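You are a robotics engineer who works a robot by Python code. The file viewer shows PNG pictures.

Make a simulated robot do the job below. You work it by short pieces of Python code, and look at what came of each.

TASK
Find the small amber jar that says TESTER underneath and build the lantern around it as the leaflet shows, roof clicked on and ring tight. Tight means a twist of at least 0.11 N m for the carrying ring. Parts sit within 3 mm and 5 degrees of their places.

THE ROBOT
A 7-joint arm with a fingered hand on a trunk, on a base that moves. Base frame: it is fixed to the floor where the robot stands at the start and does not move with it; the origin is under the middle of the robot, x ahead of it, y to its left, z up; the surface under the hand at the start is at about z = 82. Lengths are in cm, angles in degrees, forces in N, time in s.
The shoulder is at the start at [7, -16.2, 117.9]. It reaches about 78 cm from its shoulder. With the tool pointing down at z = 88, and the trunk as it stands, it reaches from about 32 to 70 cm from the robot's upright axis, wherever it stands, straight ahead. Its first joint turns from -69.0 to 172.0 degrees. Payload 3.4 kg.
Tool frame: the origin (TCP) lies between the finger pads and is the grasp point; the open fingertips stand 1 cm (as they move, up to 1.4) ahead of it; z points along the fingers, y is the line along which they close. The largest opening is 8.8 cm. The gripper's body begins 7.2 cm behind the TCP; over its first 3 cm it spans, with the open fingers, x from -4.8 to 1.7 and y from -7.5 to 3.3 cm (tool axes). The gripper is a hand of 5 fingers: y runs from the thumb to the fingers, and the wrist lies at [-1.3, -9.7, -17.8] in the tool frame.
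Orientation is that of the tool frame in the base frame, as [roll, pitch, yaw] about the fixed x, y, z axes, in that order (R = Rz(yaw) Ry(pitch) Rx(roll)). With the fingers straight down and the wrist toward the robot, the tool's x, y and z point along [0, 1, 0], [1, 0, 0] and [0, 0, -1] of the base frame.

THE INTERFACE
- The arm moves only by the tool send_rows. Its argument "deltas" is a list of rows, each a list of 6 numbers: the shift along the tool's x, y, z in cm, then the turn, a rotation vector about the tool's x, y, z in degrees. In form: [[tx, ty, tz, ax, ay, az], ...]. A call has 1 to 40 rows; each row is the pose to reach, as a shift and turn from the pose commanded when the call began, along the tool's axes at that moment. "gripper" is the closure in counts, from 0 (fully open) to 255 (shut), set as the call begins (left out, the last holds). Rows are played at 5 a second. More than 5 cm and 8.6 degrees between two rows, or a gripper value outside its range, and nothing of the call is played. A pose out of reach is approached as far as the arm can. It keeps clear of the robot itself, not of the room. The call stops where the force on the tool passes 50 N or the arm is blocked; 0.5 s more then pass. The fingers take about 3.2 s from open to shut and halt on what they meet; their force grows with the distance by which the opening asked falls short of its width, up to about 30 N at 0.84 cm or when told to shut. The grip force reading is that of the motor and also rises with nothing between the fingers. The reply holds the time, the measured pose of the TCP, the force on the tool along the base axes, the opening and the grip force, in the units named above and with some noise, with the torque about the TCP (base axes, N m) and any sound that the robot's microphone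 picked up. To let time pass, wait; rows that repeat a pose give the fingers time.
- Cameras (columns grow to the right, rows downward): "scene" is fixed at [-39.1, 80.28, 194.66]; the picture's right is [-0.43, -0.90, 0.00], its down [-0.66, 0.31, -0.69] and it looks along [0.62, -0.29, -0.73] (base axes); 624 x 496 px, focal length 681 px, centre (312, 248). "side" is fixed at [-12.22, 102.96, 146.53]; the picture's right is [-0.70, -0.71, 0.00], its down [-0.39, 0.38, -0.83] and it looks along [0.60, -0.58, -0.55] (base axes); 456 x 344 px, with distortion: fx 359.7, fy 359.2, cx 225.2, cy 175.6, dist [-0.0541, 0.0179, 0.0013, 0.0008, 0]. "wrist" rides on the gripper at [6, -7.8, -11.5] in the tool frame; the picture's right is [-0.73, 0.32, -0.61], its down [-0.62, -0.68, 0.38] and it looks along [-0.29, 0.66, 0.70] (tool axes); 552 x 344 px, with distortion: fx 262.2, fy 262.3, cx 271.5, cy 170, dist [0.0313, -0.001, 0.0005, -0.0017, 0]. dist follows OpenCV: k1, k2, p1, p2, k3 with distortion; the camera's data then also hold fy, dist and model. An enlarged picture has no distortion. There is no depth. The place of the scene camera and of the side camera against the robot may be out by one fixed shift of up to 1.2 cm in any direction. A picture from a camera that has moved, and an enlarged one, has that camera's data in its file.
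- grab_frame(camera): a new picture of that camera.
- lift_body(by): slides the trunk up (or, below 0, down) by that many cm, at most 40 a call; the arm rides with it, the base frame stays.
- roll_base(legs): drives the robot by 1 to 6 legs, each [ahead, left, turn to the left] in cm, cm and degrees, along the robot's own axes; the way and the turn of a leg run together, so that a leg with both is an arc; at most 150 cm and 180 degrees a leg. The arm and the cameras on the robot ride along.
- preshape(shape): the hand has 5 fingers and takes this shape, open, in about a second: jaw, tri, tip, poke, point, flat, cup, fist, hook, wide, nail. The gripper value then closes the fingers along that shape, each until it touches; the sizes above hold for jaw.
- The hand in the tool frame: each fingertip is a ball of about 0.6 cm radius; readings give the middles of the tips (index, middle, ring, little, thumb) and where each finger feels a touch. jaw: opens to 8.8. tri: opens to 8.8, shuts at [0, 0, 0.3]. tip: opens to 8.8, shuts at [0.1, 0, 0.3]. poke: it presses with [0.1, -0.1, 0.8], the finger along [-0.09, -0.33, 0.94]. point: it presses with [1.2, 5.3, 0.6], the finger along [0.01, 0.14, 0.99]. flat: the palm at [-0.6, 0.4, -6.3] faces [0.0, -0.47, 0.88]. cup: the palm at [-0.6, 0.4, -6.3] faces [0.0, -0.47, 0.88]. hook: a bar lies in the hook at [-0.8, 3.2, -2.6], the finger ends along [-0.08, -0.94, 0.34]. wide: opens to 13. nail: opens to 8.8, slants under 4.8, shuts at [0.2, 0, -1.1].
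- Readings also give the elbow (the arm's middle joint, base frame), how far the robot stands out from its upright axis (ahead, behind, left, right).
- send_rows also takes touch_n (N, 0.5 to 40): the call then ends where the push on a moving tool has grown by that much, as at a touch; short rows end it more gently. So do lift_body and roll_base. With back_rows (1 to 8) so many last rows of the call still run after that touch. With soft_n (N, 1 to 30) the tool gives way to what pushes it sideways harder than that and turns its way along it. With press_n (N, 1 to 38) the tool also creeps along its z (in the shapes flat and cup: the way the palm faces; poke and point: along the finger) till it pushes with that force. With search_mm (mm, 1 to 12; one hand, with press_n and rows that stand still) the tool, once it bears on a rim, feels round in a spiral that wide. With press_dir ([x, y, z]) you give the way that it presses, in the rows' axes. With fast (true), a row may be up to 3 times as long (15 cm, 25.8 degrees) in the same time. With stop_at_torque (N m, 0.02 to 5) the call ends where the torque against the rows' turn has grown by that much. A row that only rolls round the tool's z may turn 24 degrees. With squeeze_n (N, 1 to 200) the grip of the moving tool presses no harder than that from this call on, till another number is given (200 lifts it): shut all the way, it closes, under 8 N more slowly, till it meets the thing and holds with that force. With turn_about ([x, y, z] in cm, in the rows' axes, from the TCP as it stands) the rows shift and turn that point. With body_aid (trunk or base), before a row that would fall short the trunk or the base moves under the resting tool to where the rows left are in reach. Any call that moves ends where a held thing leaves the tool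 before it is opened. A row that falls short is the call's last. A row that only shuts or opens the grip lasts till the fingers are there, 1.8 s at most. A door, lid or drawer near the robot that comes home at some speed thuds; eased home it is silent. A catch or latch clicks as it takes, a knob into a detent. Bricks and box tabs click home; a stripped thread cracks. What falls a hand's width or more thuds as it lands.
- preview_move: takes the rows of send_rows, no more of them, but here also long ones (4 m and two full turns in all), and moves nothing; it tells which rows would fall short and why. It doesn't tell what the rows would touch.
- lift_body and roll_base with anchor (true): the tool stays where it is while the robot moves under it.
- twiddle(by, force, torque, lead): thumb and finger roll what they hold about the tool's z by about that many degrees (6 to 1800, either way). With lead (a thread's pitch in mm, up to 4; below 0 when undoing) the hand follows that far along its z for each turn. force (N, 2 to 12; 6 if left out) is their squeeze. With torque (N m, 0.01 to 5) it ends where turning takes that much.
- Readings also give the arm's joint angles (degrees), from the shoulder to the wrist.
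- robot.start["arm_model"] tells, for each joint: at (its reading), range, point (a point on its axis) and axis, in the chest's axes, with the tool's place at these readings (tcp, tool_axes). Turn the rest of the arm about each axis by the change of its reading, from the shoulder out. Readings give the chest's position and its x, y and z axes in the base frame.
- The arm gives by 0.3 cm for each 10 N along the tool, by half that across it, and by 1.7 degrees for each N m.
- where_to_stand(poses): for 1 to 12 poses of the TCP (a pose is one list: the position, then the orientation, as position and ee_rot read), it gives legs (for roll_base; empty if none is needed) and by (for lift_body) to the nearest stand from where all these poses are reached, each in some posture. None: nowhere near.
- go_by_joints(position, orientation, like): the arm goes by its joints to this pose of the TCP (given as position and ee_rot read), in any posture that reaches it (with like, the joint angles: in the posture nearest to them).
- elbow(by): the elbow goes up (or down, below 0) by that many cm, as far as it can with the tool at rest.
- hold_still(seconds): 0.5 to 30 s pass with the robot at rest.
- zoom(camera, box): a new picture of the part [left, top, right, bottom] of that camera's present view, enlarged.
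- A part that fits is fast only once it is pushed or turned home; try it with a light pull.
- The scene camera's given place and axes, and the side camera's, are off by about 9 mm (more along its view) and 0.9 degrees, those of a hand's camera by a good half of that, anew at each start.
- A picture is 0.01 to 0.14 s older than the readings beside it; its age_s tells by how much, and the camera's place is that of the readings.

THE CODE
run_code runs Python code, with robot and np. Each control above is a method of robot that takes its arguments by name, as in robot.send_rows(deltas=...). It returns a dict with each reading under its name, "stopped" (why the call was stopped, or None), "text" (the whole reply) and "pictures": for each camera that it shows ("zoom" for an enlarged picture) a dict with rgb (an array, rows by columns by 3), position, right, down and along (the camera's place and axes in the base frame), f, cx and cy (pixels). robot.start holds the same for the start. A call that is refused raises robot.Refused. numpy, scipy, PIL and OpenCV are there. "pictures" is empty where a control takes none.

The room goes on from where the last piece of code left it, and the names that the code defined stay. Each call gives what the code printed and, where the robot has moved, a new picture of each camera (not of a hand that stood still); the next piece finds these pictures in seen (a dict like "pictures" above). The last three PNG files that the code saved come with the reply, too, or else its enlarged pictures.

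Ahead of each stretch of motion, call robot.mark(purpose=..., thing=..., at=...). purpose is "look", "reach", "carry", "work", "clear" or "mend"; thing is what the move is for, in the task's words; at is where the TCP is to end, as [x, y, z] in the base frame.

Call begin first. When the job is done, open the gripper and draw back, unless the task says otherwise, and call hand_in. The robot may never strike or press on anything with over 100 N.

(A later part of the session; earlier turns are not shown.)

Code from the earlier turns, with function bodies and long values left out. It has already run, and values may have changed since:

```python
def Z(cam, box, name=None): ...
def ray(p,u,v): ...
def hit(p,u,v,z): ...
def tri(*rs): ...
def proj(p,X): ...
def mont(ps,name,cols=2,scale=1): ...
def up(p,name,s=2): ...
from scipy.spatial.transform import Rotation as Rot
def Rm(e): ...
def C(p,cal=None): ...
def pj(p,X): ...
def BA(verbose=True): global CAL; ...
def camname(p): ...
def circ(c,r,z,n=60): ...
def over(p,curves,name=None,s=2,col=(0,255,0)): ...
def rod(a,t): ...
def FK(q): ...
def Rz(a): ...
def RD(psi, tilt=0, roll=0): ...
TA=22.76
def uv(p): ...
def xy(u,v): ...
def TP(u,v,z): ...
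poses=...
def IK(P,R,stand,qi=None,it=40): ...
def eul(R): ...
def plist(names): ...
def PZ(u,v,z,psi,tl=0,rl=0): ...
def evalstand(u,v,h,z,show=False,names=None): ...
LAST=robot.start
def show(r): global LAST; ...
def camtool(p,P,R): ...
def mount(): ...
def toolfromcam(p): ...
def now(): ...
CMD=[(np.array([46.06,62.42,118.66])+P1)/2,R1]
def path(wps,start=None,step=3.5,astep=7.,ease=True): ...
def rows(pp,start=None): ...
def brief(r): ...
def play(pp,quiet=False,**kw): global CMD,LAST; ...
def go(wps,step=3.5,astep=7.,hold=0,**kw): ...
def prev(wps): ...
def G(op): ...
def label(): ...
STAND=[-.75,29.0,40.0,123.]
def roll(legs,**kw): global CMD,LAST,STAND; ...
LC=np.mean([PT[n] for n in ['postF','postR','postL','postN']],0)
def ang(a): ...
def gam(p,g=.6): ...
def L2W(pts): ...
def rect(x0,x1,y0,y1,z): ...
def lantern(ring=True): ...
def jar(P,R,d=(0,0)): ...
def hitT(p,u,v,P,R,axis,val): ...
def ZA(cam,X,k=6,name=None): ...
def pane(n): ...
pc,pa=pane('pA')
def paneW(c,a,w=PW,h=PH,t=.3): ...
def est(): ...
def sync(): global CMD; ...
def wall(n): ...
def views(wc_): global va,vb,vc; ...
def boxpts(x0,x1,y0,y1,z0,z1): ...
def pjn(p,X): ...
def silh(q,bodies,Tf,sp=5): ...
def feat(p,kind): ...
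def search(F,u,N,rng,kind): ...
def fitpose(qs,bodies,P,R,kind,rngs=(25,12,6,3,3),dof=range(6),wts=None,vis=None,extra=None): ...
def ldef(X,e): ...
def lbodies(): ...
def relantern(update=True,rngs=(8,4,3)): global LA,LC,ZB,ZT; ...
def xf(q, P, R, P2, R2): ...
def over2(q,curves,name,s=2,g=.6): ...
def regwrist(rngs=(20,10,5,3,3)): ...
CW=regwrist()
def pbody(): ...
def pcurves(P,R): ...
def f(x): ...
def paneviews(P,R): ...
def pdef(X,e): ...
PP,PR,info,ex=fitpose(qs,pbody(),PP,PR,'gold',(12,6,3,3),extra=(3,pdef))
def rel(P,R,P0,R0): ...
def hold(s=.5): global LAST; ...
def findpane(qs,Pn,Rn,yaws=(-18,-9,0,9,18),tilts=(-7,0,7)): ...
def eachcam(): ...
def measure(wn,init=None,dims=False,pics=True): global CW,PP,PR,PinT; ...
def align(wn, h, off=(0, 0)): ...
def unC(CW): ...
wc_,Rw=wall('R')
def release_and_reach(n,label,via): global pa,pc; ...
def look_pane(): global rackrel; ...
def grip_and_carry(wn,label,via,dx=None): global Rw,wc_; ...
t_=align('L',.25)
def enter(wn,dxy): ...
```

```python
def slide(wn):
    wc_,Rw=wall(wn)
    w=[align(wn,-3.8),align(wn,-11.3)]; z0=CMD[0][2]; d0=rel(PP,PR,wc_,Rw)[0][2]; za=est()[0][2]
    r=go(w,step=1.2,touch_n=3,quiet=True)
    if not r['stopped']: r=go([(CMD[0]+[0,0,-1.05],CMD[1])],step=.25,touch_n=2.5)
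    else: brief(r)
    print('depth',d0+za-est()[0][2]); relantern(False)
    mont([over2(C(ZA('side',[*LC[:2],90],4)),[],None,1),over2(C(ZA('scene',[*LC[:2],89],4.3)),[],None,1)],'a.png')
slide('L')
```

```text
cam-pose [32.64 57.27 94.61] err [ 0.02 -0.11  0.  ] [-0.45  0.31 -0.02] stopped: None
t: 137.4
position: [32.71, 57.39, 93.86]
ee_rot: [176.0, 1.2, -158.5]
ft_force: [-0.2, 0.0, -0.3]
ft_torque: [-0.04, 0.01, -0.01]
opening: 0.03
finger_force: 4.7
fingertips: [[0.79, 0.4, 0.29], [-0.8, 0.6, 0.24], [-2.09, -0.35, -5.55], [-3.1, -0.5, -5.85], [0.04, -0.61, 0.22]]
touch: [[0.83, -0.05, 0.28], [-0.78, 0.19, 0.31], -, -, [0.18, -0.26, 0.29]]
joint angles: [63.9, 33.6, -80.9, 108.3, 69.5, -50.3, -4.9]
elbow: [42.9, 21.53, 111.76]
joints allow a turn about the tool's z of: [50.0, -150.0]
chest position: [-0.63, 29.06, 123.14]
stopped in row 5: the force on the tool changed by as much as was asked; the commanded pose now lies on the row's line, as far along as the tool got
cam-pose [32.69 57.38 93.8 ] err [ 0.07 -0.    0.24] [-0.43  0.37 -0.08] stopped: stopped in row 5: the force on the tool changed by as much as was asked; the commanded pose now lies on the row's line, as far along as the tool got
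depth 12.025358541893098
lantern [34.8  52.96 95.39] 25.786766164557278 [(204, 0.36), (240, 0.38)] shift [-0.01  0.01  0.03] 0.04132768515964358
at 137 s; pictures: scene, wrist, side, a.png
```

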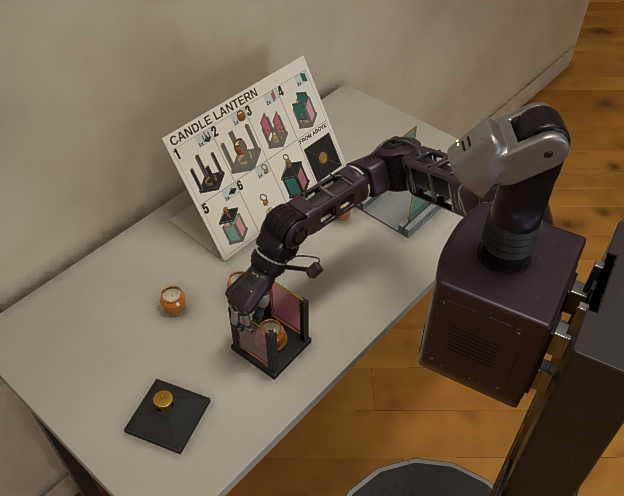

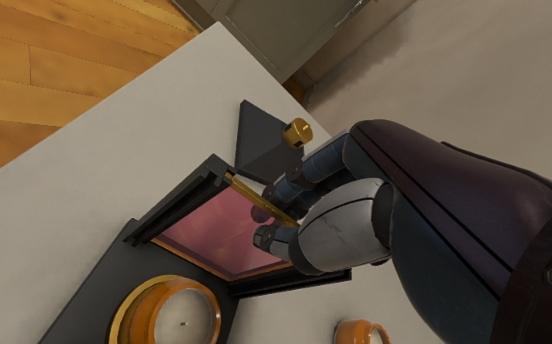

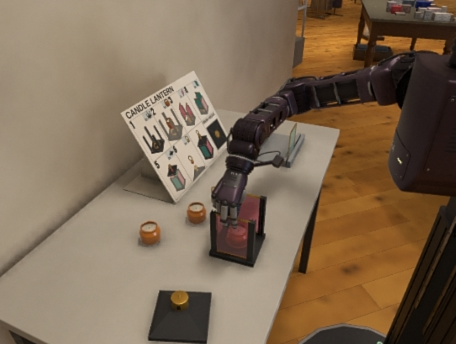

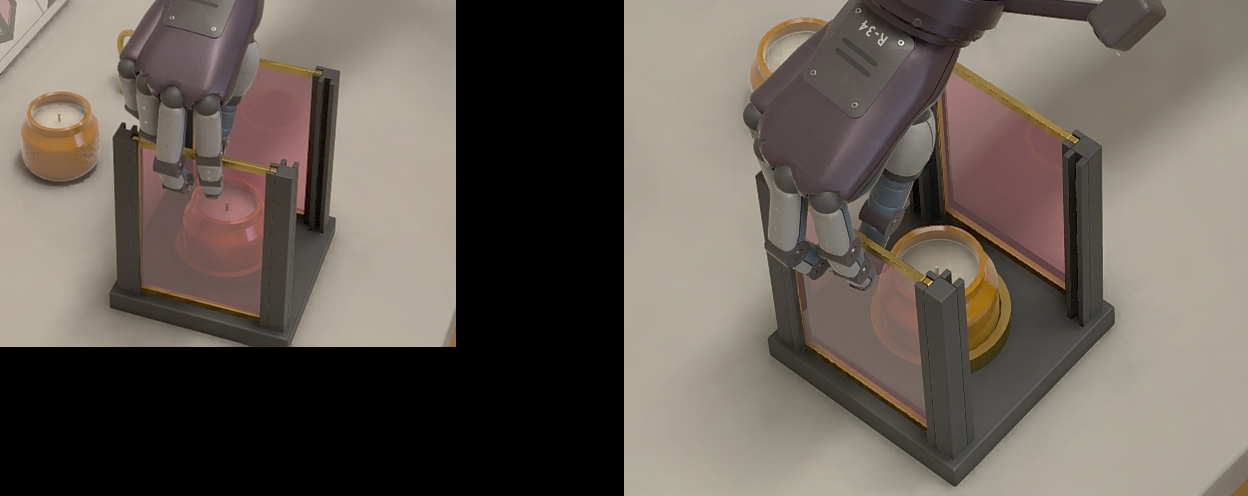

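```python
release_and_reach('gB','first green pane',[PZ(54,30,100.5,78),PZ(53,-5,99.5,10)])
```

```text
cam-pose [32.71 57.39 93.82] err [0.02 0.01 0.02] [ 0.01 -0.    0.02] stopped: None
every row is in reach
fingertips at the last pose, as now bent (base frame): [[53.5, 9.6, 103.6], [54.1, 8.2, 103.6], [52.5, 6.0, 108.7], [52.7, 5.1, 109.1], [50.6, 7.5, 103.6]]
t: 143.7
position: [52.26, 8.32, 96.46]
ee_rot: [179.7, 0.1, 112.7]
ft_force: [-0.2, 0.4, -0.2]
ft_torque: [0.01, 0.03, -0.01]
opening: 2.25
finger_force: 0.0
fingertips: [[0.81, 1.7, 0.25], [-0.65, 1.69, 0.34], [-2.03, -0.58, -4.73], [-3.03, -0.63, -5.22], [-0.01, -1.83, 0.31]]
joint angles: [58.0, 112.0, -89.6, 117.1, 59.8, -25.2, 39.7]
elbow: [24.94, -8.79, 128.12]
joints allow a turn about the tool's z of: [60.0, 0.0]
chest position: [-0.87, 28.7, 123.23]
cam-pose [52.34  8.27 96.42] err [ 0.11  0.   -0.08] [ 0.01 -0.27  0.27] stopped: None
pane top in tool [ 0.1  -0.06  2.06] [0.25 0.09 0.27] [(79, 0.15)] world shift [ 0.03  0.07 -0.  ]
at 144 s; pictures: scene, wrist, side, a.png
```

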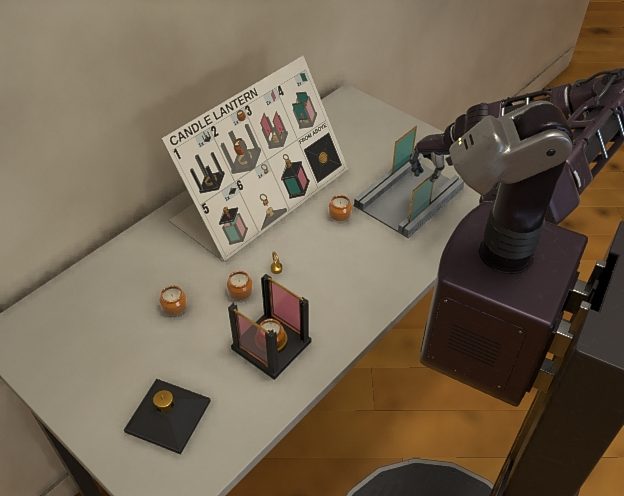

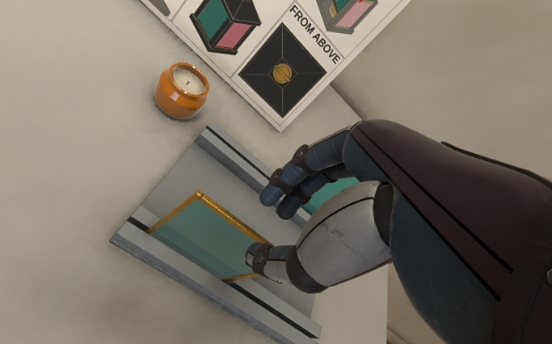

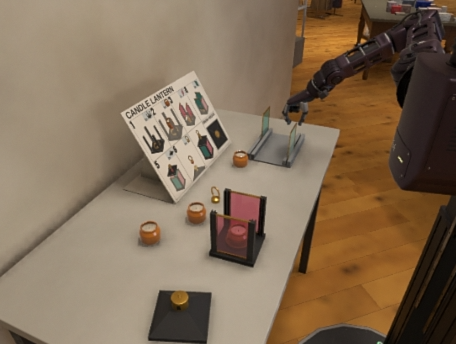

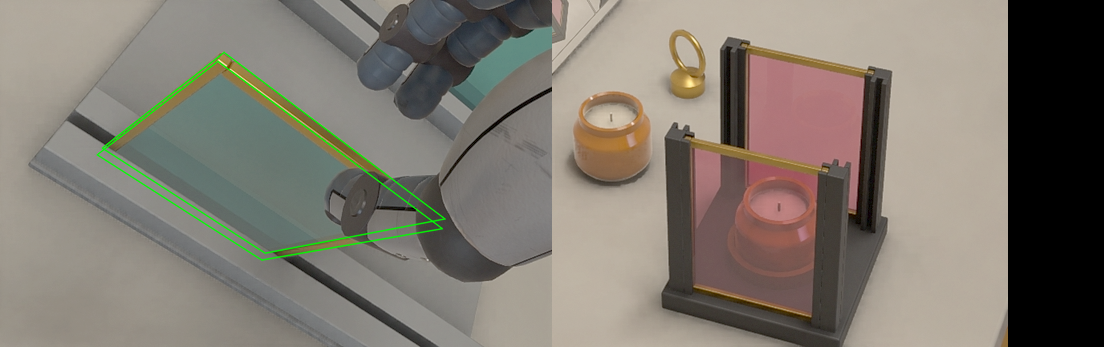

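```python
PRI=(np.array([.05,-.9,10.5]),Rot.from_rotvec(np.radians([3.5,.6,-4.1])).as_matrix())
def above(wn,h):
    wc_,Rw=wall(wn); R=Rw@PRI[1].T; return wc_+[0,0,h]-R@PRI[0],R
for wn in 'BF':
    t=above(wn,.9)
    w=[(np.array([*pc[:2],102]),RD(pa)),PZ(55,10,108,2),(t[0]+[0,0,1.7]+[*xy(0,-4),0],t[1]),t,above(wn,-12)]
    prev(w)
    q=np.array(LAST['joint angles'])
    for P,R in w[-2:]:
        q,e,el=IK(P,R,STAND); print(q,round(e,2))
```

```text
every row is in reach
fingertips at the last pose, as now bent (base frame): [[40.7, 56.5, 93.7], [41.2, 55.1, 93.7], [39.3, 52.8, 98.6], [39.5, 52.0, 99.1], [37.7, 54.5, 93.5]]
[ 125.68   13.05 -128.75  118.68   68.7   -66.5   122.48] 0.01
[ 103.19   11.24 -131.84  113.44   47.84  -71.85  131.97] 0.01
would fall short: row 12, 13, 14, 15, 16, 17, 18 (row 12: joint 4, 6 at its end (1 is at the shoulder); short by 1.3 cm and 0.0 degrees; another posture of the arm reaches the last pose; with body_aid the robot looks for a place from which the rows are in reach)
fingertips at the last pose, as now bent (base frame): [[32.0, 52.3, 93.7], [32.6, 50.9, 93.7], [30.6, 48.7, 98.5], [30.8, 47.8, 99.0], [29.1, 50.3, 93.4]]
[ 134.81    3.66 -127.41  135.54   72.43  -67.33  143.55] 0.01
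[ 109.71   -2.95 -137.79  129.63   50.69  -76.61  157.27] 0.02
at 144 s; pictures: scene, wrist, side
```

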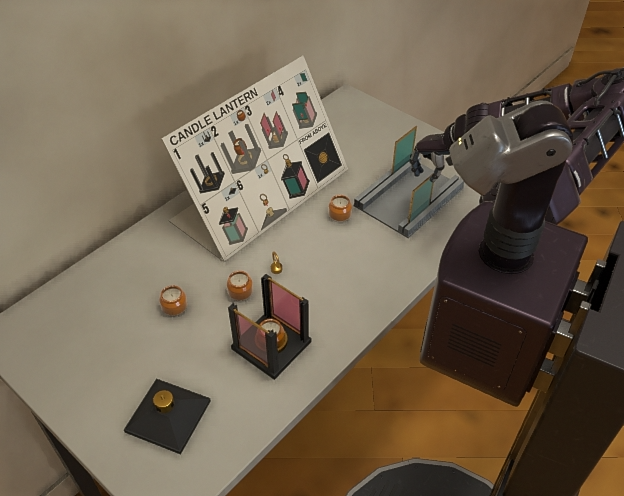

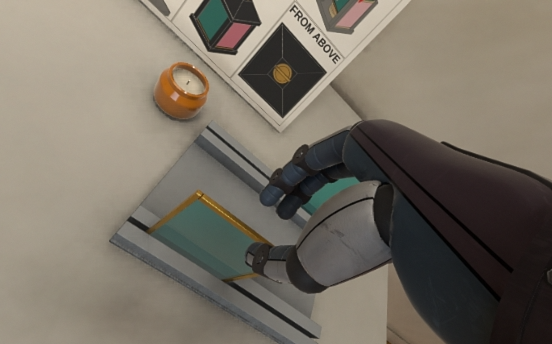

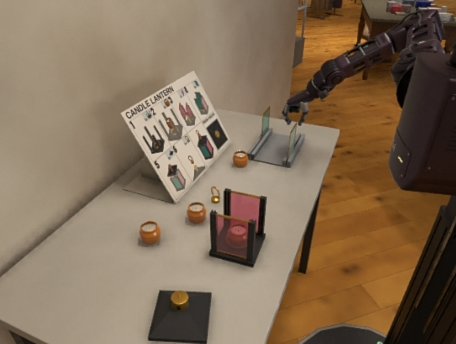

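```python
def grip():
    d=rackrel[0]*[.75,.8,0]+[0,.03,rackrel[0][2]+1.25]
    go([(CMD[0]+CMD[1]@d,CMD[1])],step=2,quiet=True)
    r=play([tuple(CMD)],gripper=255,squeeze_n=5.5)
    return r['finger_force']>4 and 'touch' in r
if grip():
    t=above('B',.8)
    w=[(CMD[0]+[0,0,4],CMD[1]),(CMD[0]+[0,0,9]+[*xy(.5,2),0],CMD[1]),PZ(56,10,108,2),(t[0]+[0,0,1.5]+[*xy(0,-4),0],t[1]),t]
    robot.mark(purpose='carry',thing='first green pane into the back grooves',at=[*map(float,above('B',-12)[0])])
    r=go(w,step=3,astep=6.5)
    measure('B')
```

```text
cam-pose [52.35  8.36 93.09] err [ 0.16  0.04 -0.11] [ 0.26 -0.24  0.3 ] stopped: None
t: 146.2
position: [52.34, 8.36, 93.13]
ee_rot: [179.7, 0.1, 112.7]
ft_force: [0.2, -0.9, -0.3]
mean force: [-0.27, 0.13, 0.04]
ft_torque: [0.03, 0.01, 0.0]
opening: 0.0
finger_force: 5.1
fingertips: [[0.8, 0.38, 0.36], [-0.66, 0.32, 0.32], [-2.11, -0.55, -5.07], [-3.03, -0.73, -5.57], [0.02, -0.81, 0.31]]
touch: [[0.73, -0.03, 0.44], [-0.67, -0.05, 0.28], -, -, [0.01, -0.39, 0.3]]
joint angles: [60.9, 108.4, -97.1, 114.6, 49.6, -22.5, 47.7]
elbow: [26.06, -8.57, 126.33]
joints allow a turn about the tool's z of: [60.0, 0.0]
chest position: [-0.86, 28.7, 123.22]
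cam-pose [52.34  8.35 93.1 ] err [ 0.15  0.02 -0.09] [ 0.2  -0.27  0.26] stopped: None
t: 151.8
position: [39.31, 55.28, 106.78]
ee_rot: [176.2, 0.2, 111.7]
ft_force: [0.9, 0.4, 0.3]
ft_torque: [0.03, 0.01, 0.01]
opening: 0.0
finger_force: 5.3
fingertips: [[0.77, 0.17, 0.3], [-0.66, 0.32, 0.32], [-2.15, -0.44, -5.46], [-3.04, -0.49, -5.86], [0.02, -0.81, 0.31]]
touch: [[0.67, -0.17, 0.24], [-0.71, 0.0, 0.33], -, -, [0.1, -0.32, 0.3]]
joint angles: [122.5, 15.1, -125.3, 119.1, 66.6, -70.6, 121.6]
elbow: [39.21, 30.36, 138.21]
joints allow a turn about the tool's z of: [80.0, -60.0]
chest position: [-0.83, 29.02, 123.18]
cam-pose [ 39.33  55.13 106.69] err [-0.01 -0.03  0.01] [ 0.36 -0.08  0.11] stopped: None
wrist sees lantern off by [-0.14 -0.08 -0.07] [-0.23  0.1  -0.26] [(138, 0.29), (121, 0.21), (112, 0.51), (154, 0.24)]
wrist only [ 0.24  0.66 -0.9 ] [-3.55  0.78 -3.68] [(119, 0.14), (11, 0.13), (56, 0.1), (83, 0.08)]
all [ 0.23  0.69 -0.78] [-3.34  0.91 -3.43] [(119, 0.22), (90, 0.63), (108, 0.64), (12, 0.3), (57, 0.13), (84, 0.13)]
fixed [ 0.29  0.64 -0.82] [-3.35  0.63 -3.39] [(91, 0.59), (111, 0.17)]
in tool [ 0.3  -0.25 10.56] [ 0.4   1.43 -7.39]
at 152 s; pictures: scene, wrist, side, a.png
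```

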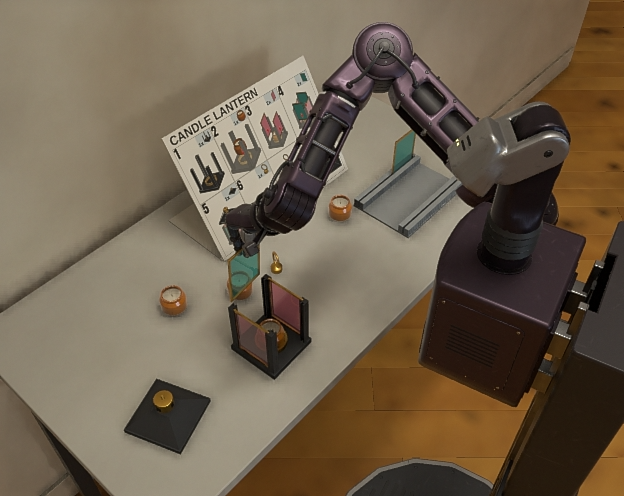

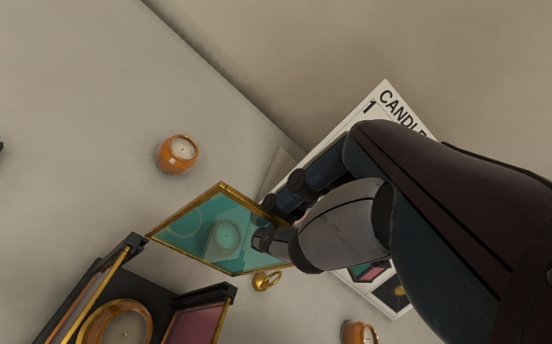

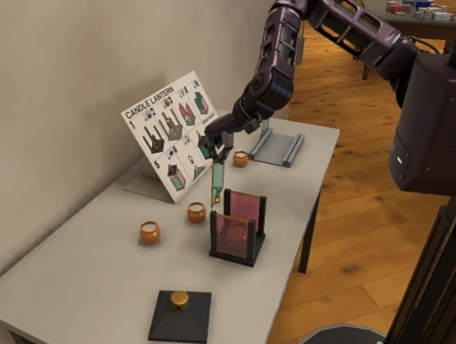

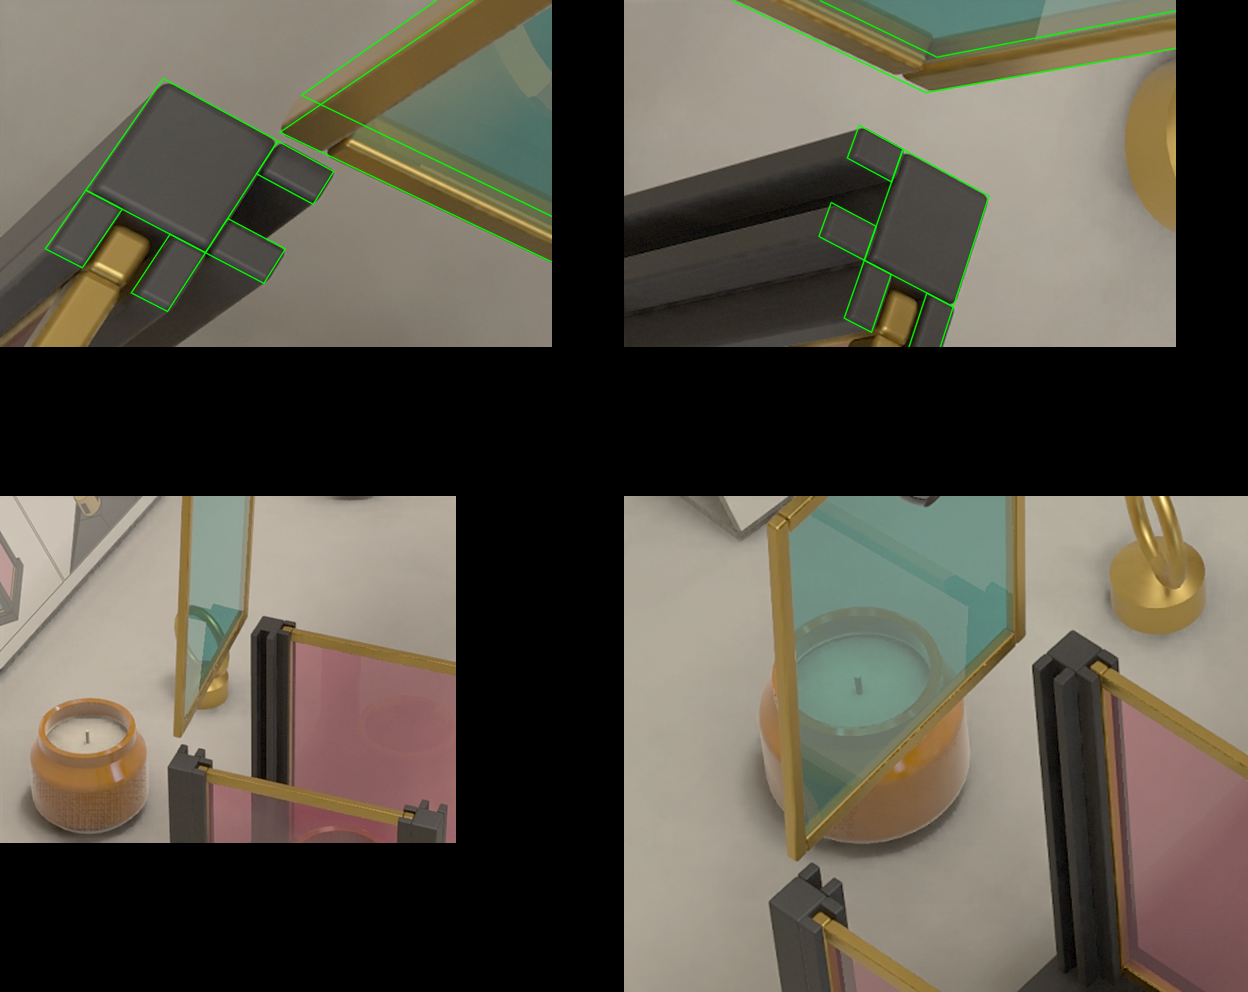

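```python
t_=align('B',.3); print(rows([t_])); prev([t_,align('B',-12)])
go([t_],step=.5,astep=2,quiet=True)
measure('B',PinT)
```

```text
[[-0.06775877302669533, -0.10237947998143797, 0.47361543877719753, 3.2705258931155843, -1.3514268358906898, 3.3531938908401657]]
every row is in reach
fingertips at the last pose, as now bent (base frame): [[39.2, 55.7, 93.6], [39.9, 54.3, 93.7], [39.5, 52.9, 99.4], [39.7, 51.9, 99.9], [38.5, 54.6, 93.6]]
cam-pose [ 39.42  54.99 106.34] err [ 0.11 -0.08  0.13] [ 0.48 -0.31  0.09] stopped: None
wrist sees lantern off by [ 0.05  0.06 -0.  ] [-0.3   0.05 -0.22] [(78, 0.4), (85, 0.06), (90, 0.38), (133, 0.18)]
wrist only [-0.08 -0.06 -0.44] [-0.74  0.31 -1.57] [(107, 0.21), (25, 0.07), (55, 0.07), (82, 0.09)]
all [-0.09 -0.05 -0.41] [-0.68  0.34 -1.53] [(106, 0.13), (88, 0.37), (139, 1.18), (25, 0.17), (55, 0.27), (83, 0.11)]
fixed [-0.04 -0.06 -0.38] [-0.67  0.07 -1.78] [(86, 0.48), (142, 0.11)]
in tool [ 0.29 -0.45 10.57] [-0.01  1.8  -8.95]
at 153 s; pictures: scene, wrist, side, a.png
```

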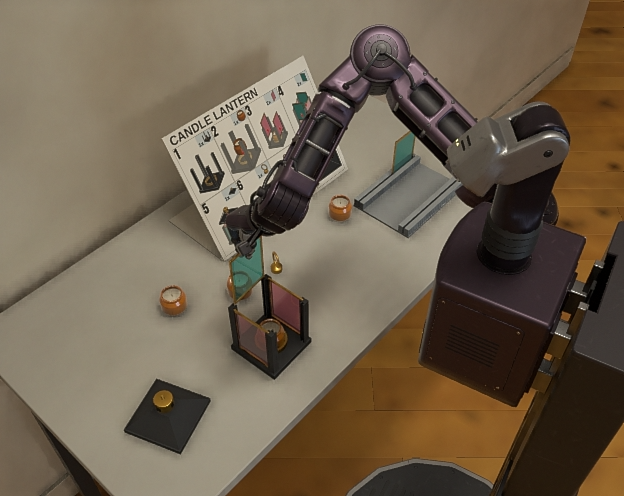

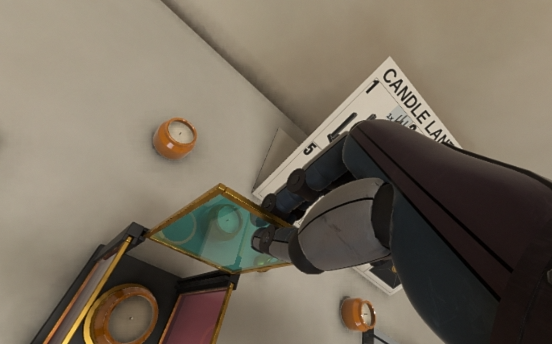

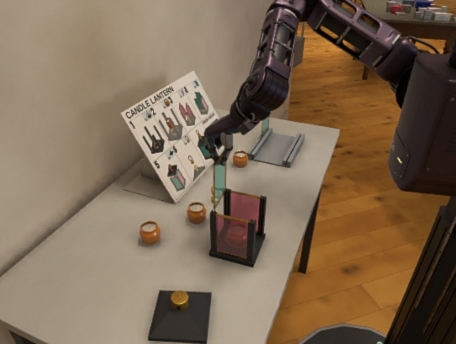

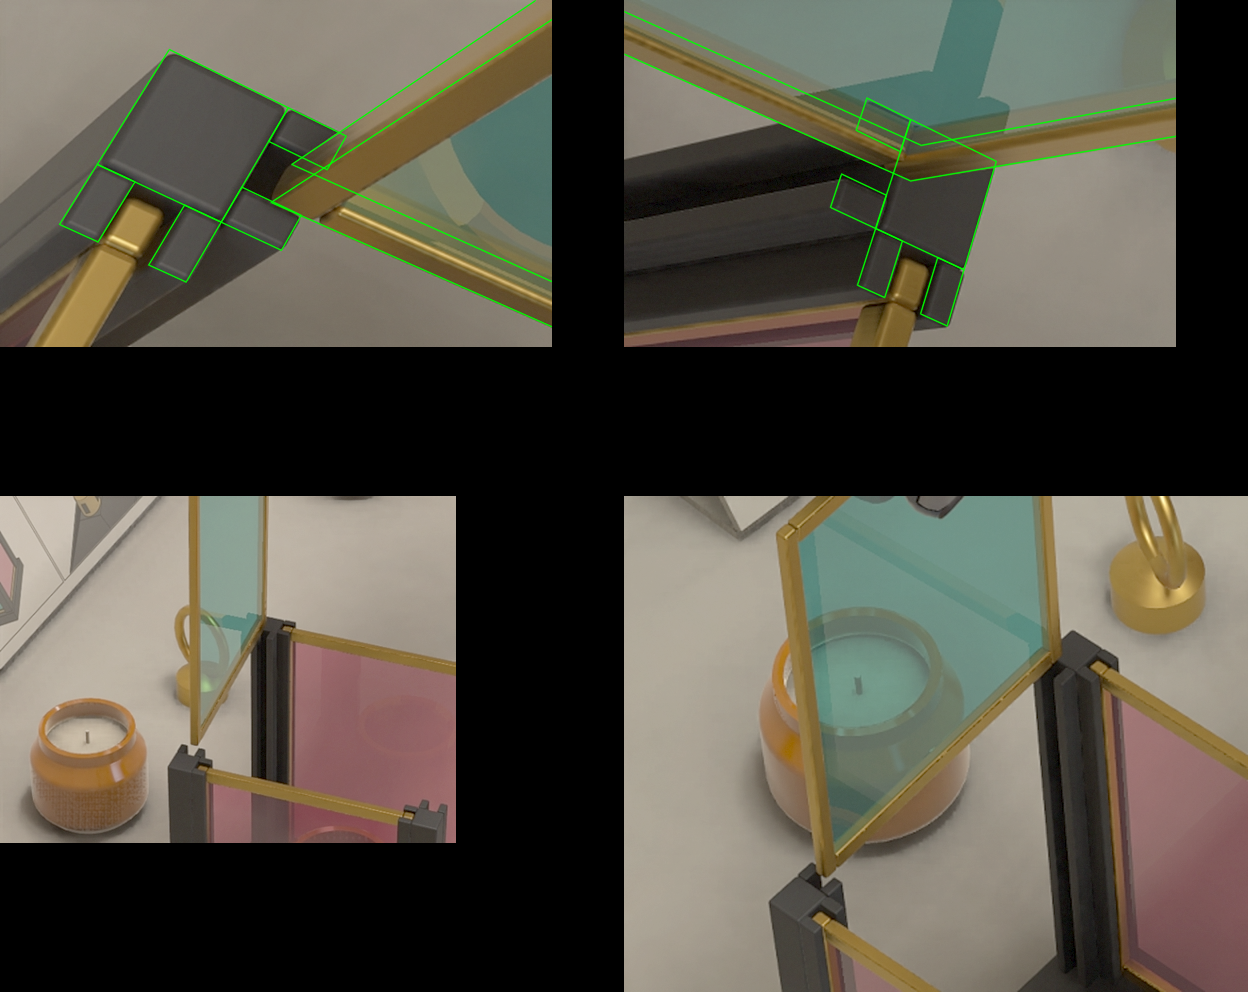

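```python
def nudge(wn,d,yaw=0):
    wc_,Rw=wall(wn); Pn,Rn=toolfromcam(unC(CW)); D=Rot.from_rotvec(Rw[:,2]*np.radians(yaw)).as_matrix()
    return CMD[0]+Rw@np.array(d)+(D@(Pn-PP)-(Pn-PP)),D@CMD[1]
go([nudge('B',[.07,.05,.22],1.7)],step=.5,astep=2,quiet=True)
measure('B',PinT)
```

```text
cam-pose [ 39.3   55.03 106.05] err [-0.02 -0.11  0.06] [ 0.4  -0.21  0.23] stopped: None
wrist sees lantern off by [-0.1  -0.04 -0.04] [-0.05  0.09 -0.19] [(100, 0.57), (83, 0.07), (93, 0.63), (134, 0.15)]
wrist only [ 0.03  0.01 -0.21] [-0.65 -0.   -0.02] [(114, 0.19), (24, 0.06), (60, 0.06), (82, 0.09)]
all [ 0.03  0.02 -0.15] [-0.54  0.09  0.1 ] [(115, 0.2), (87, 0.48), (132, 0.39), (23, 0.08), (59, 0.25), (82, 0.14)]
fixed [ 0.04  0.03 -0.1 ] [-0.61  0.08 -0.  ] [(86, 0.28), (134, 0.09)]
in tool [ 0.34 -0.27 10.54] [-0.01  1.56 -8.87]
at 153 s; pictures: scene, wrist, side, a.png
```

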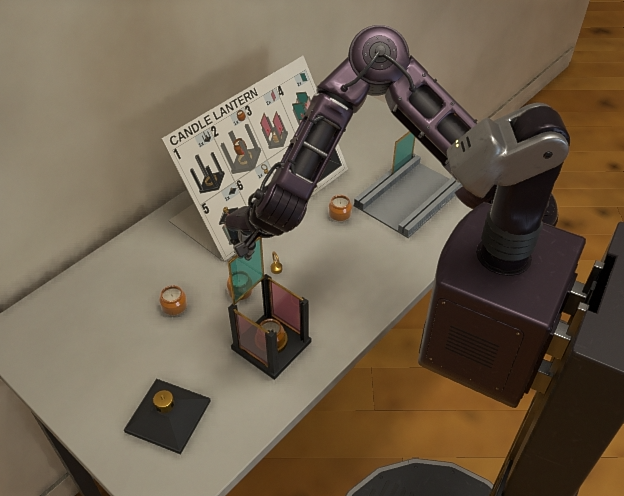

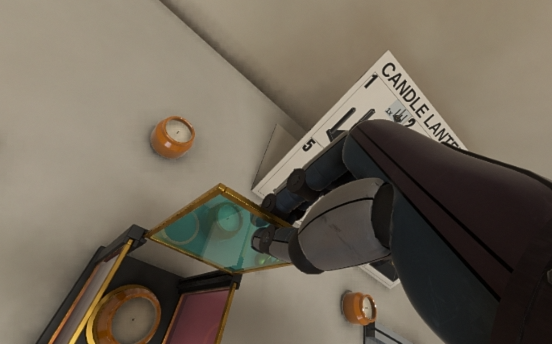

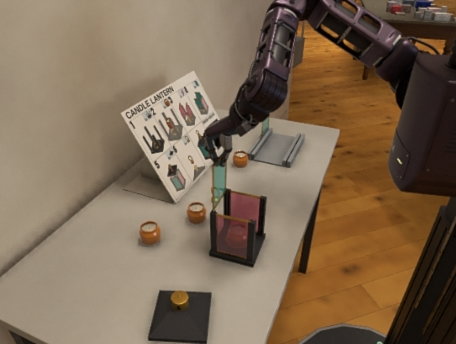

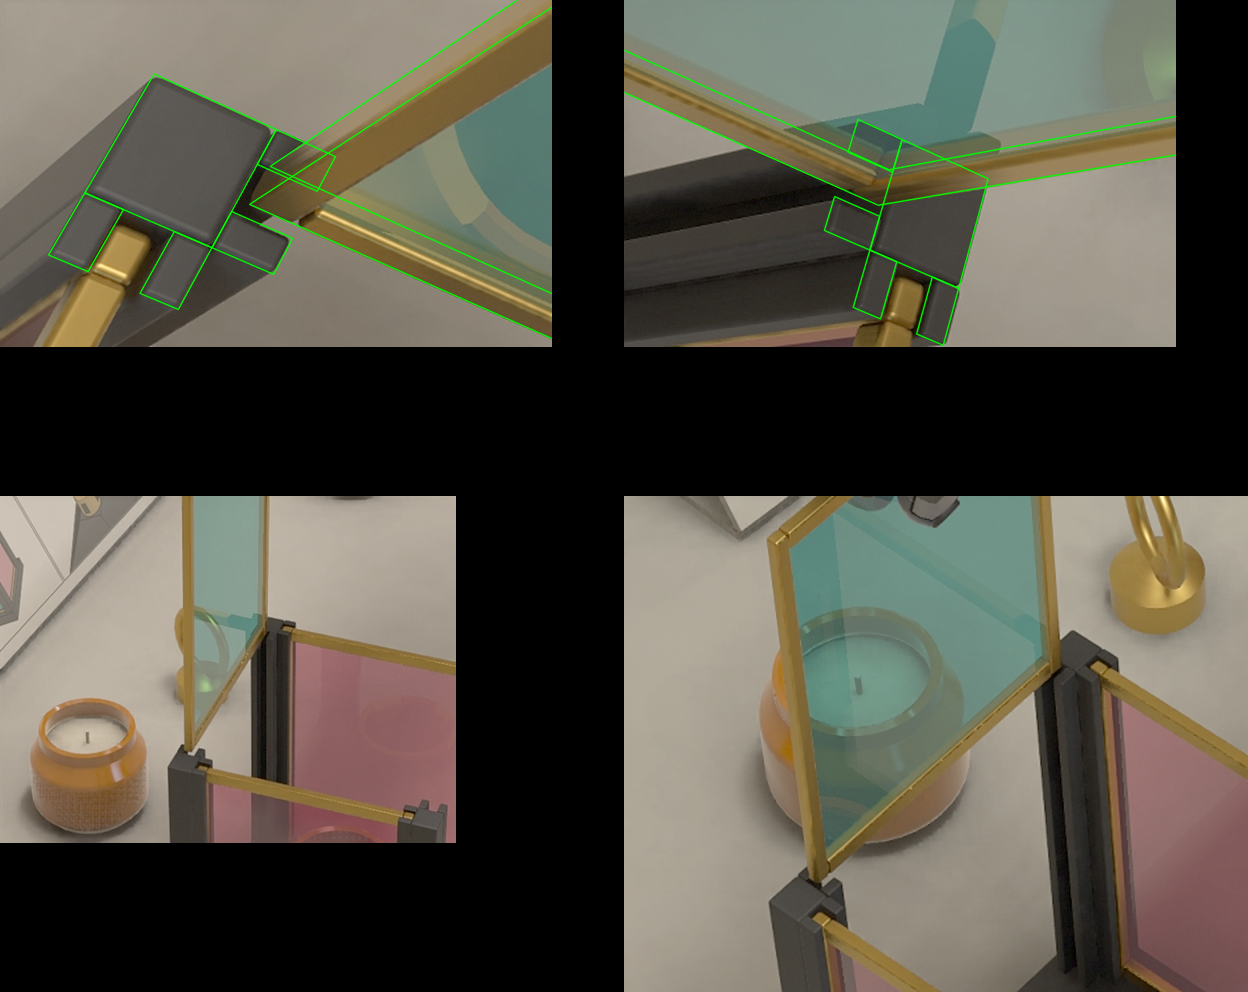

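```python
def enter(wn,dxy):
    wc_,Rw=wall(wn); P,R=CMD
    pp=[(P+Rw@[*dxy,z],R) for z in (.06,.2,.4,.65,.95,1.3,1.7)]
    r=play(pp,touch_n=2.5,quiet=True); measure(wn,PinT)
    d,a=rel(PP,PR,wc_,Rw)
    return (not r['stopped']) and d[2]>1.1 and np.abs(d[:2]).max()<.15 and abs(a[2])<1.3
if enter('B',(-.02,-.02)): slide('B')
```

```text
cam-pose [ 39.28  54.9  104.3 ] err [-0.03 -0.22  0.01] [ 0.5  -0.26  0.24] stopped: None
wrist sees lantern off by [-0.07 -0.1  -0.09] [ 0.04  0.04 -0.2 ] [(105, 0.5), (83, 0.08), (102, 0.44), (118, 0.19)]
wrist only [ 0.06 -0.01  1.51] [-0.78  0.41  0.43] [(98, 0.17), (36, 0.05), (55, 0.08), (85, 0.11)]
all [ 0.05 -0.01  1.55] [-0.71  0.44  0.5 ] [(98, 0.2), (69, 0.46), (124, 0.45), (37, 0.04), (60, 0.29), (84, 0.14)]
fixed [ 0.1  -0.03  1.55] [-0.66  0.51  0.4 ] [(68, 0.26), (124, 0.09)]
in tool [ 0.46 -0.25 10.49] [-0.07  1.85 -8.46]
cam-pose [39.37 55.02 94.59] err [ 0.   -0.1   0.05] [ 0.24 -0.07 -0.13] stopped: None
t: 161.1
position: [39.37, 55.2, 93.94]
ee_rot: [-179.9, 2.0, 107.0]
ft_force: [0.2, 1.2, -0.4]
ft_torque: [0.0, -0.03, 0.02]
opening: 0.0
finger_force: 5.4
fingertips: [[0.77, 0.17, 0.3], [-0.83, 0.41, 0.3], [-2.15, -0.44, -5.46], [-3.04, -0.49, -5.86], [-0.03, -0.88, 0.27]]
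touch: [[0.73, -0.15, 0.32], [-0.89, 0.01, 0.33], -, -, [0.03, -0.46, 0.27]]
joint angles: [104.3, 9.8, -131.2, 110.4, 56.3, -71.1, 130.4]
elbow: [40.54, 34.56, 128.83]
joints allow a turn about the tool's z of: [80.0, -70.0]
chest position: [-0.74, 28.99, 123.1]
stopped in row 5: the force on the tool changed by as much as was asked; the commanded pose now lies on the row's line, as far along as the tool got
cam-pose [39.4  55.19 93.94] err [0.03 0.07 0.45] [ 0.34 -0.09 -0.04] stopped: stopped in row 5: the force on the tool changed by as much as was asked; the commanded pose now lies on the row's line, as far along as the tool got
depth 11.930836422753629
lantern [34.79 52.96 95.4 ] 25.8429650673683 [(207, 0.34), (237, 0.42)] shift [-0.02  0.01  0.04] 0.09752658797066616
at 161 s; pictures: scene, wrist, side, a.png
```

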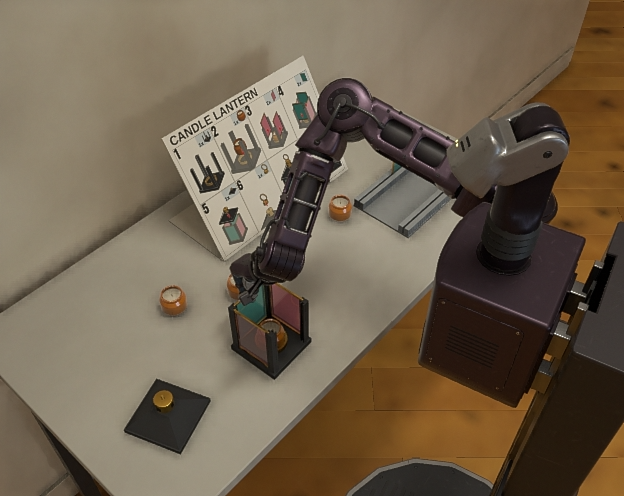

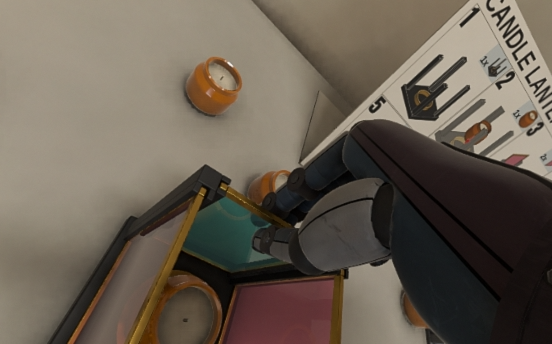

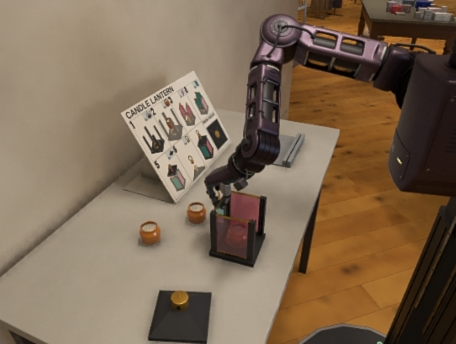

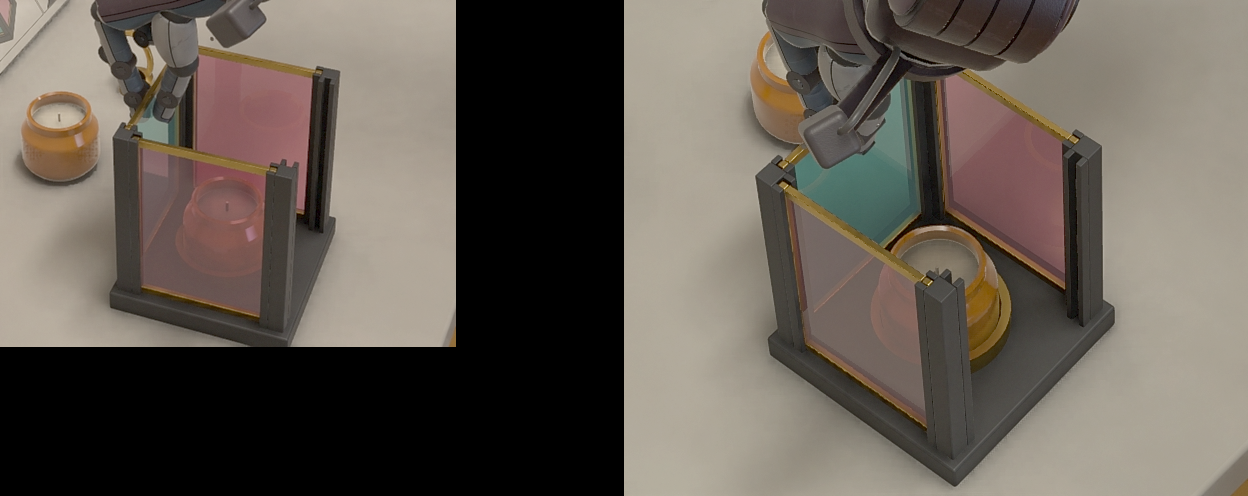

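```python
release_and_reach('gA','second green pane',[PZ(59,27,100,0),PZ(64,-16,99.5,0)])
poses.update({'iF':(47.8,35.1,107,-4,0),'iFd':(47.8,35.1,94,-4,0),'roof':(55.7,59.3,87.5,60,0),'roofp':(52.6,35.4,101,43,0),'ring':(65.5,20,83,60,0),'scr20':(52.6,35.4,104,20,0),'scr140':(52.6,35.4,104,140,0)})
nm=['iF','iFd','roof','roofp','ring','scr20','scr140']; res=[]
print(uv(STAND),STAND[2]-TA)
for u in (0,3,6):
  for v in (24,30,36,42,48):
    for h in (-10,0,12,24):
        o=evalstand(u,v,h,123,names=nm); res.append((min(o.values()),(u,v,h),o))
res.sort(key=lambda a:-a[0])
for r_ in res[:14]: print(r_)
```

```text
cam-pose [39.39 55.13 93.9 ] err [-0.   -0.06 -0.04] [-0.01 -0.01 -0.06] stopped: None
every row is in reach
fingertips at the last pose, as now bent (base frame): [[70.0, 4.5, 103.8], [70.5, 3.1, 103.9], [68.9, 1.1, 109.0], [69.2, 0.1, 109.6], [67.0, 2.5, 103.9]]
t: 167.1
position: [68.74, 3.32, 96.67]
ee_rot: [179.8, 0.0, 113.0]
ft_force: [0.4, 0.6, 0.7]
ft_torque: [-0.03, -0.01, 0.03]
opening: 1.95
finger_force: 0.0
fingertips: [[0.73, 1.71, 0.46], [-0.74, 1.77, 0.34], [-2.12, -0.68, -4.65], [-3.04, -0.72, -5.21], [0.03, -1.78, 0.33]]
joint angles: [100.3, 87.4, -120.9, 64.3, 112.7, -36.0, -20.9]
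elbow: [34.89, -3.1, 122.41]
joints allow a turn about the tool's z of: [0.0, -30.0]
chest position: [-0.77, 28.74, 122.95]
cam-pose [68.72  3.26 96.63] err [0.26 0.11 0.13] [ 0.05 -0.03  0.4 ] stopped: None
pane top in tool [ 0.08 -0.31  2.26] [ 0.05 -0.03  0.4 ] [(72, 0.14)] world shift [-0.05  0.07  0.  ]
[10.51 26.91] 12.34
(7.0, (6, 24, 24), {'iF': 13.0, 'iFd': 7.0, 'roof': 24.0, 'roofp': 20.0, 'ring': 44.0, 'scr20': 14.0, 'scr140': 10.0})
(7.0, (6, 30, 12), {'iF': 13.0, 'iFd': 8.0, 'roof': 19.0, 'roofp': 22.0, 'ring': 36.0, 'scr20': 17.0, 'scr140': 7.0})
(6.0, (3, 24, 24), {'iF': 13.0, 'iFd': 8.0, 'roof': 20.0, 'roofp': 23.0, 'ring': 42.0, 'scr20': 15.0, 'scr140': 6.0})
(5.0, (3, 30, 24), {'iF': 10.0, 'iFd': 5.0, 'roof': 35.0, 'roofp': 21.0, 'ring': 38.0, 'scr20': 13.0, 'scr140': 5.0})
(5.0, (6, 36, 12), {'iF': 5.0, 'iFd': 5.0, 'roof': 32.0, 'roofp': 18.0, 'ring': 33.0, 'scr20': 13.0, 'scr140': 5.0})
(4.0, (6, 30, 24), {'iF': 4.0, 'iFd': 4.0, 'roof': 33.0, 'roofp': 14.0, 'ring': 43.0, 'scr20': 11.0, 'scr140': 9.0})
(3.0, (3, 30, 12), {'iF': 15.0, 'iFd': 9.0, 'roof': 15.0, 'roofp': 26.0, 'ring': 35.0, 'scr20': 18.0, 'scr140': 3.0})
(2.0, (3, 36, 12), {'iF': 11.0, 'iFd': 7.0, 'roof': 29.0, 'roofp': 25.0, 'ring': 29.0, 'scr20': 18.0, 'scr140': 2.0})
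(2.0, (6, 36, 0), {'iF': 13.0, 'iFd': 9.0, 'roof': 15.0, 'roofp': 26.0, 'ring': 29.0, 'scr20': 21.0, 'scr140': 2.0})
(1.0, (0, 30, 24), {'iF': 10.0, 'iFd': 6.0, 'roof': 32.0, 'roofp': 25.0, 'ring': 31.0, 'scr20': 15.0, 'scr140': 1.0})
(1.0, (3, 36, 24), {'iF': 3.0, 'iFd': 1.0, 'roof': 35.0, 'roofp': 18.0, 'ring': 32.0, 'scr20': 12.0, 'scr140': 3.0})
(0.0, (0, 30, 12), {'iF': 15.0, 'iFd': 10.0, 'roof': 7.0, 'roofp': 27.0, 'ring': 27.0, 'scr20': 20.0, 'scr140': 0.0})
(0.0, (0, 36, 12), {'iF': 13.0, 'iFd': 8.0, 'roof': 26.0, 'roofp': 28.0, 'ring': 15.0, 'scr20': 19.0, 'scr140': 0.0})
(0.0, (0, 36, 24), {'iF': 6.0, 'iFd': 3.0, 'roof': 36.0, 'roofp': 25.0, 'ring': 26.0, 'scr20': 14.0, 'scr140': 0.0})
at 167 s; pictures: scene, wrist, side, a.png
```

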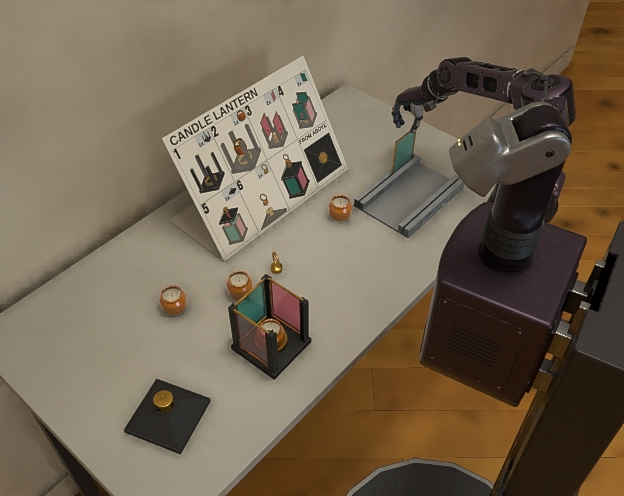

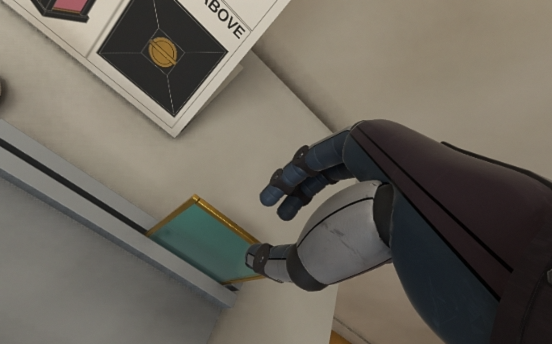

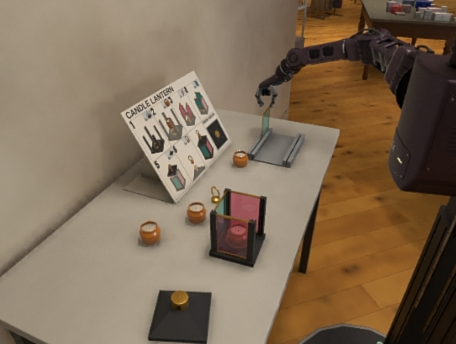

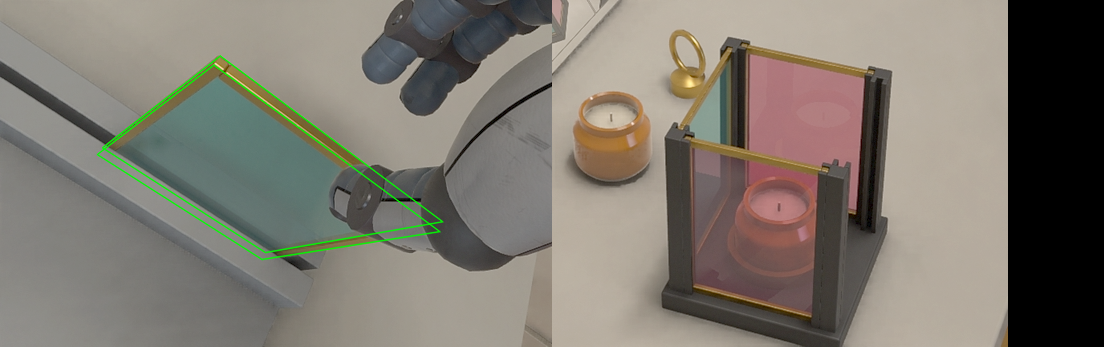

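```python
PRI=(np.array([.2,-.6,10.5]),Rot.from_rotvec(np.radians([2,1,-5.5])).as_matrix())
if grip():
    t=above('F',.9)
    robot.mark(purpose='carry',thing='second green pane into the front grooves',at=[*map(float,above('F',-12)[0])])
    go([(CMD[0]+[0,0,4],CMD[1]),(CMD[0]+[0,0,9]+[*xy(-.5,3),0],CMD[1])],step=3,quiet=True)
    roll([[-5,4,0]])
    w=[PZ(53,8,108,0),(t[0]+[0,0,1.5]+[*xy(0,-4),0],t[1]),t]
    prev(w+[above('F',-12)])
```

```text
cam-pose [68.51  3.25 93.27] err [0.28 0.13 0.28] [ 0.12 -0.08  0.39] stopped: None
t: 170.3
position: [68.45, 3.28, 93.22]
ee_rot: [179.9, 0.0, 112.9]
ft_force: [0.7, -0.1, 1.1]
mean force: [-0.02, -0.04, 0.23]
ft_torque: [-0.01, 0.01, -0.04]
opening: 0.01
finger_force: 5.9
fingertips: [[0.81, 0.46, 0.38], [-0.69, 0.41, 0.32], [-2.14, -0.59, -4.97], [-2.95, -0.63, -5.46], [0.02, -0.75, 0.25]]
touch: [[0.81, 0.04, 0.35], [-0.66, -0.06, 0.33], -, -, [0.01, -0.48, 0.29]]
joint angles: [93.2, 85.1, -122.7, 62.1, 122.8, -29.2, -27.2]
elbow: [35.64, -2.36, 121.82]
joints allow a turn about the tool's z of: [0.0, 0.0]
chest position: [-0.77, 28.74, 122.95]
cam-pose [68.51  3.25 93.29] err [0.27 0.14 0.3 ] [ 0.14 -0.09  0.37] stopped: None
cam-pose [ 66.9    5.76 101.98] err [ 0.29  0.07 -0.  ] [ 0.08 -0.21  0.34] stopped: None
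t: 174.2
position: [60.52, 6.12, 101.93]
ee_rot: [179.8, 0.0, 112.8]
ft_force: [0.0, -0.7, -1.2]
ft_torque: [0.02, 0.0, 0.03]
opening: 0.01
finger_force: 5.3
fingertips: [[0.81, 0.46, 0.38], [-0.68, 0.48, 0.45], [-2.09, -0.4, -5.51], [-3.1, -0.47, -5.94], [0.02, -0.75, 0.25]]
touch: [[0.73, 0.0, 0.39], [-0.82, -0.02, 0.34], -, -, [-0.01, -0.28, 0.28]]
joint angles: [104.9, 93.6, -110.1, 77.9, 92.7, -47.5, -4.5]
elbow: [26.3, -4.72, 122.3]
chest position: [-7.0, 29.16, 123.13]
[-7.35, 29.47, 35.2]
every row is in reach
fingertips at the last pose, as now bent (base frame): [[30.8, 51.9, 93.4], [31.4, 50.5, 93.4], [30.8, 48.9, 99.3], [31.1, 47.9, 99.7], [30.0, 50.7, 93.5]]
at 174 s; pictures: scene, wrist, side
```

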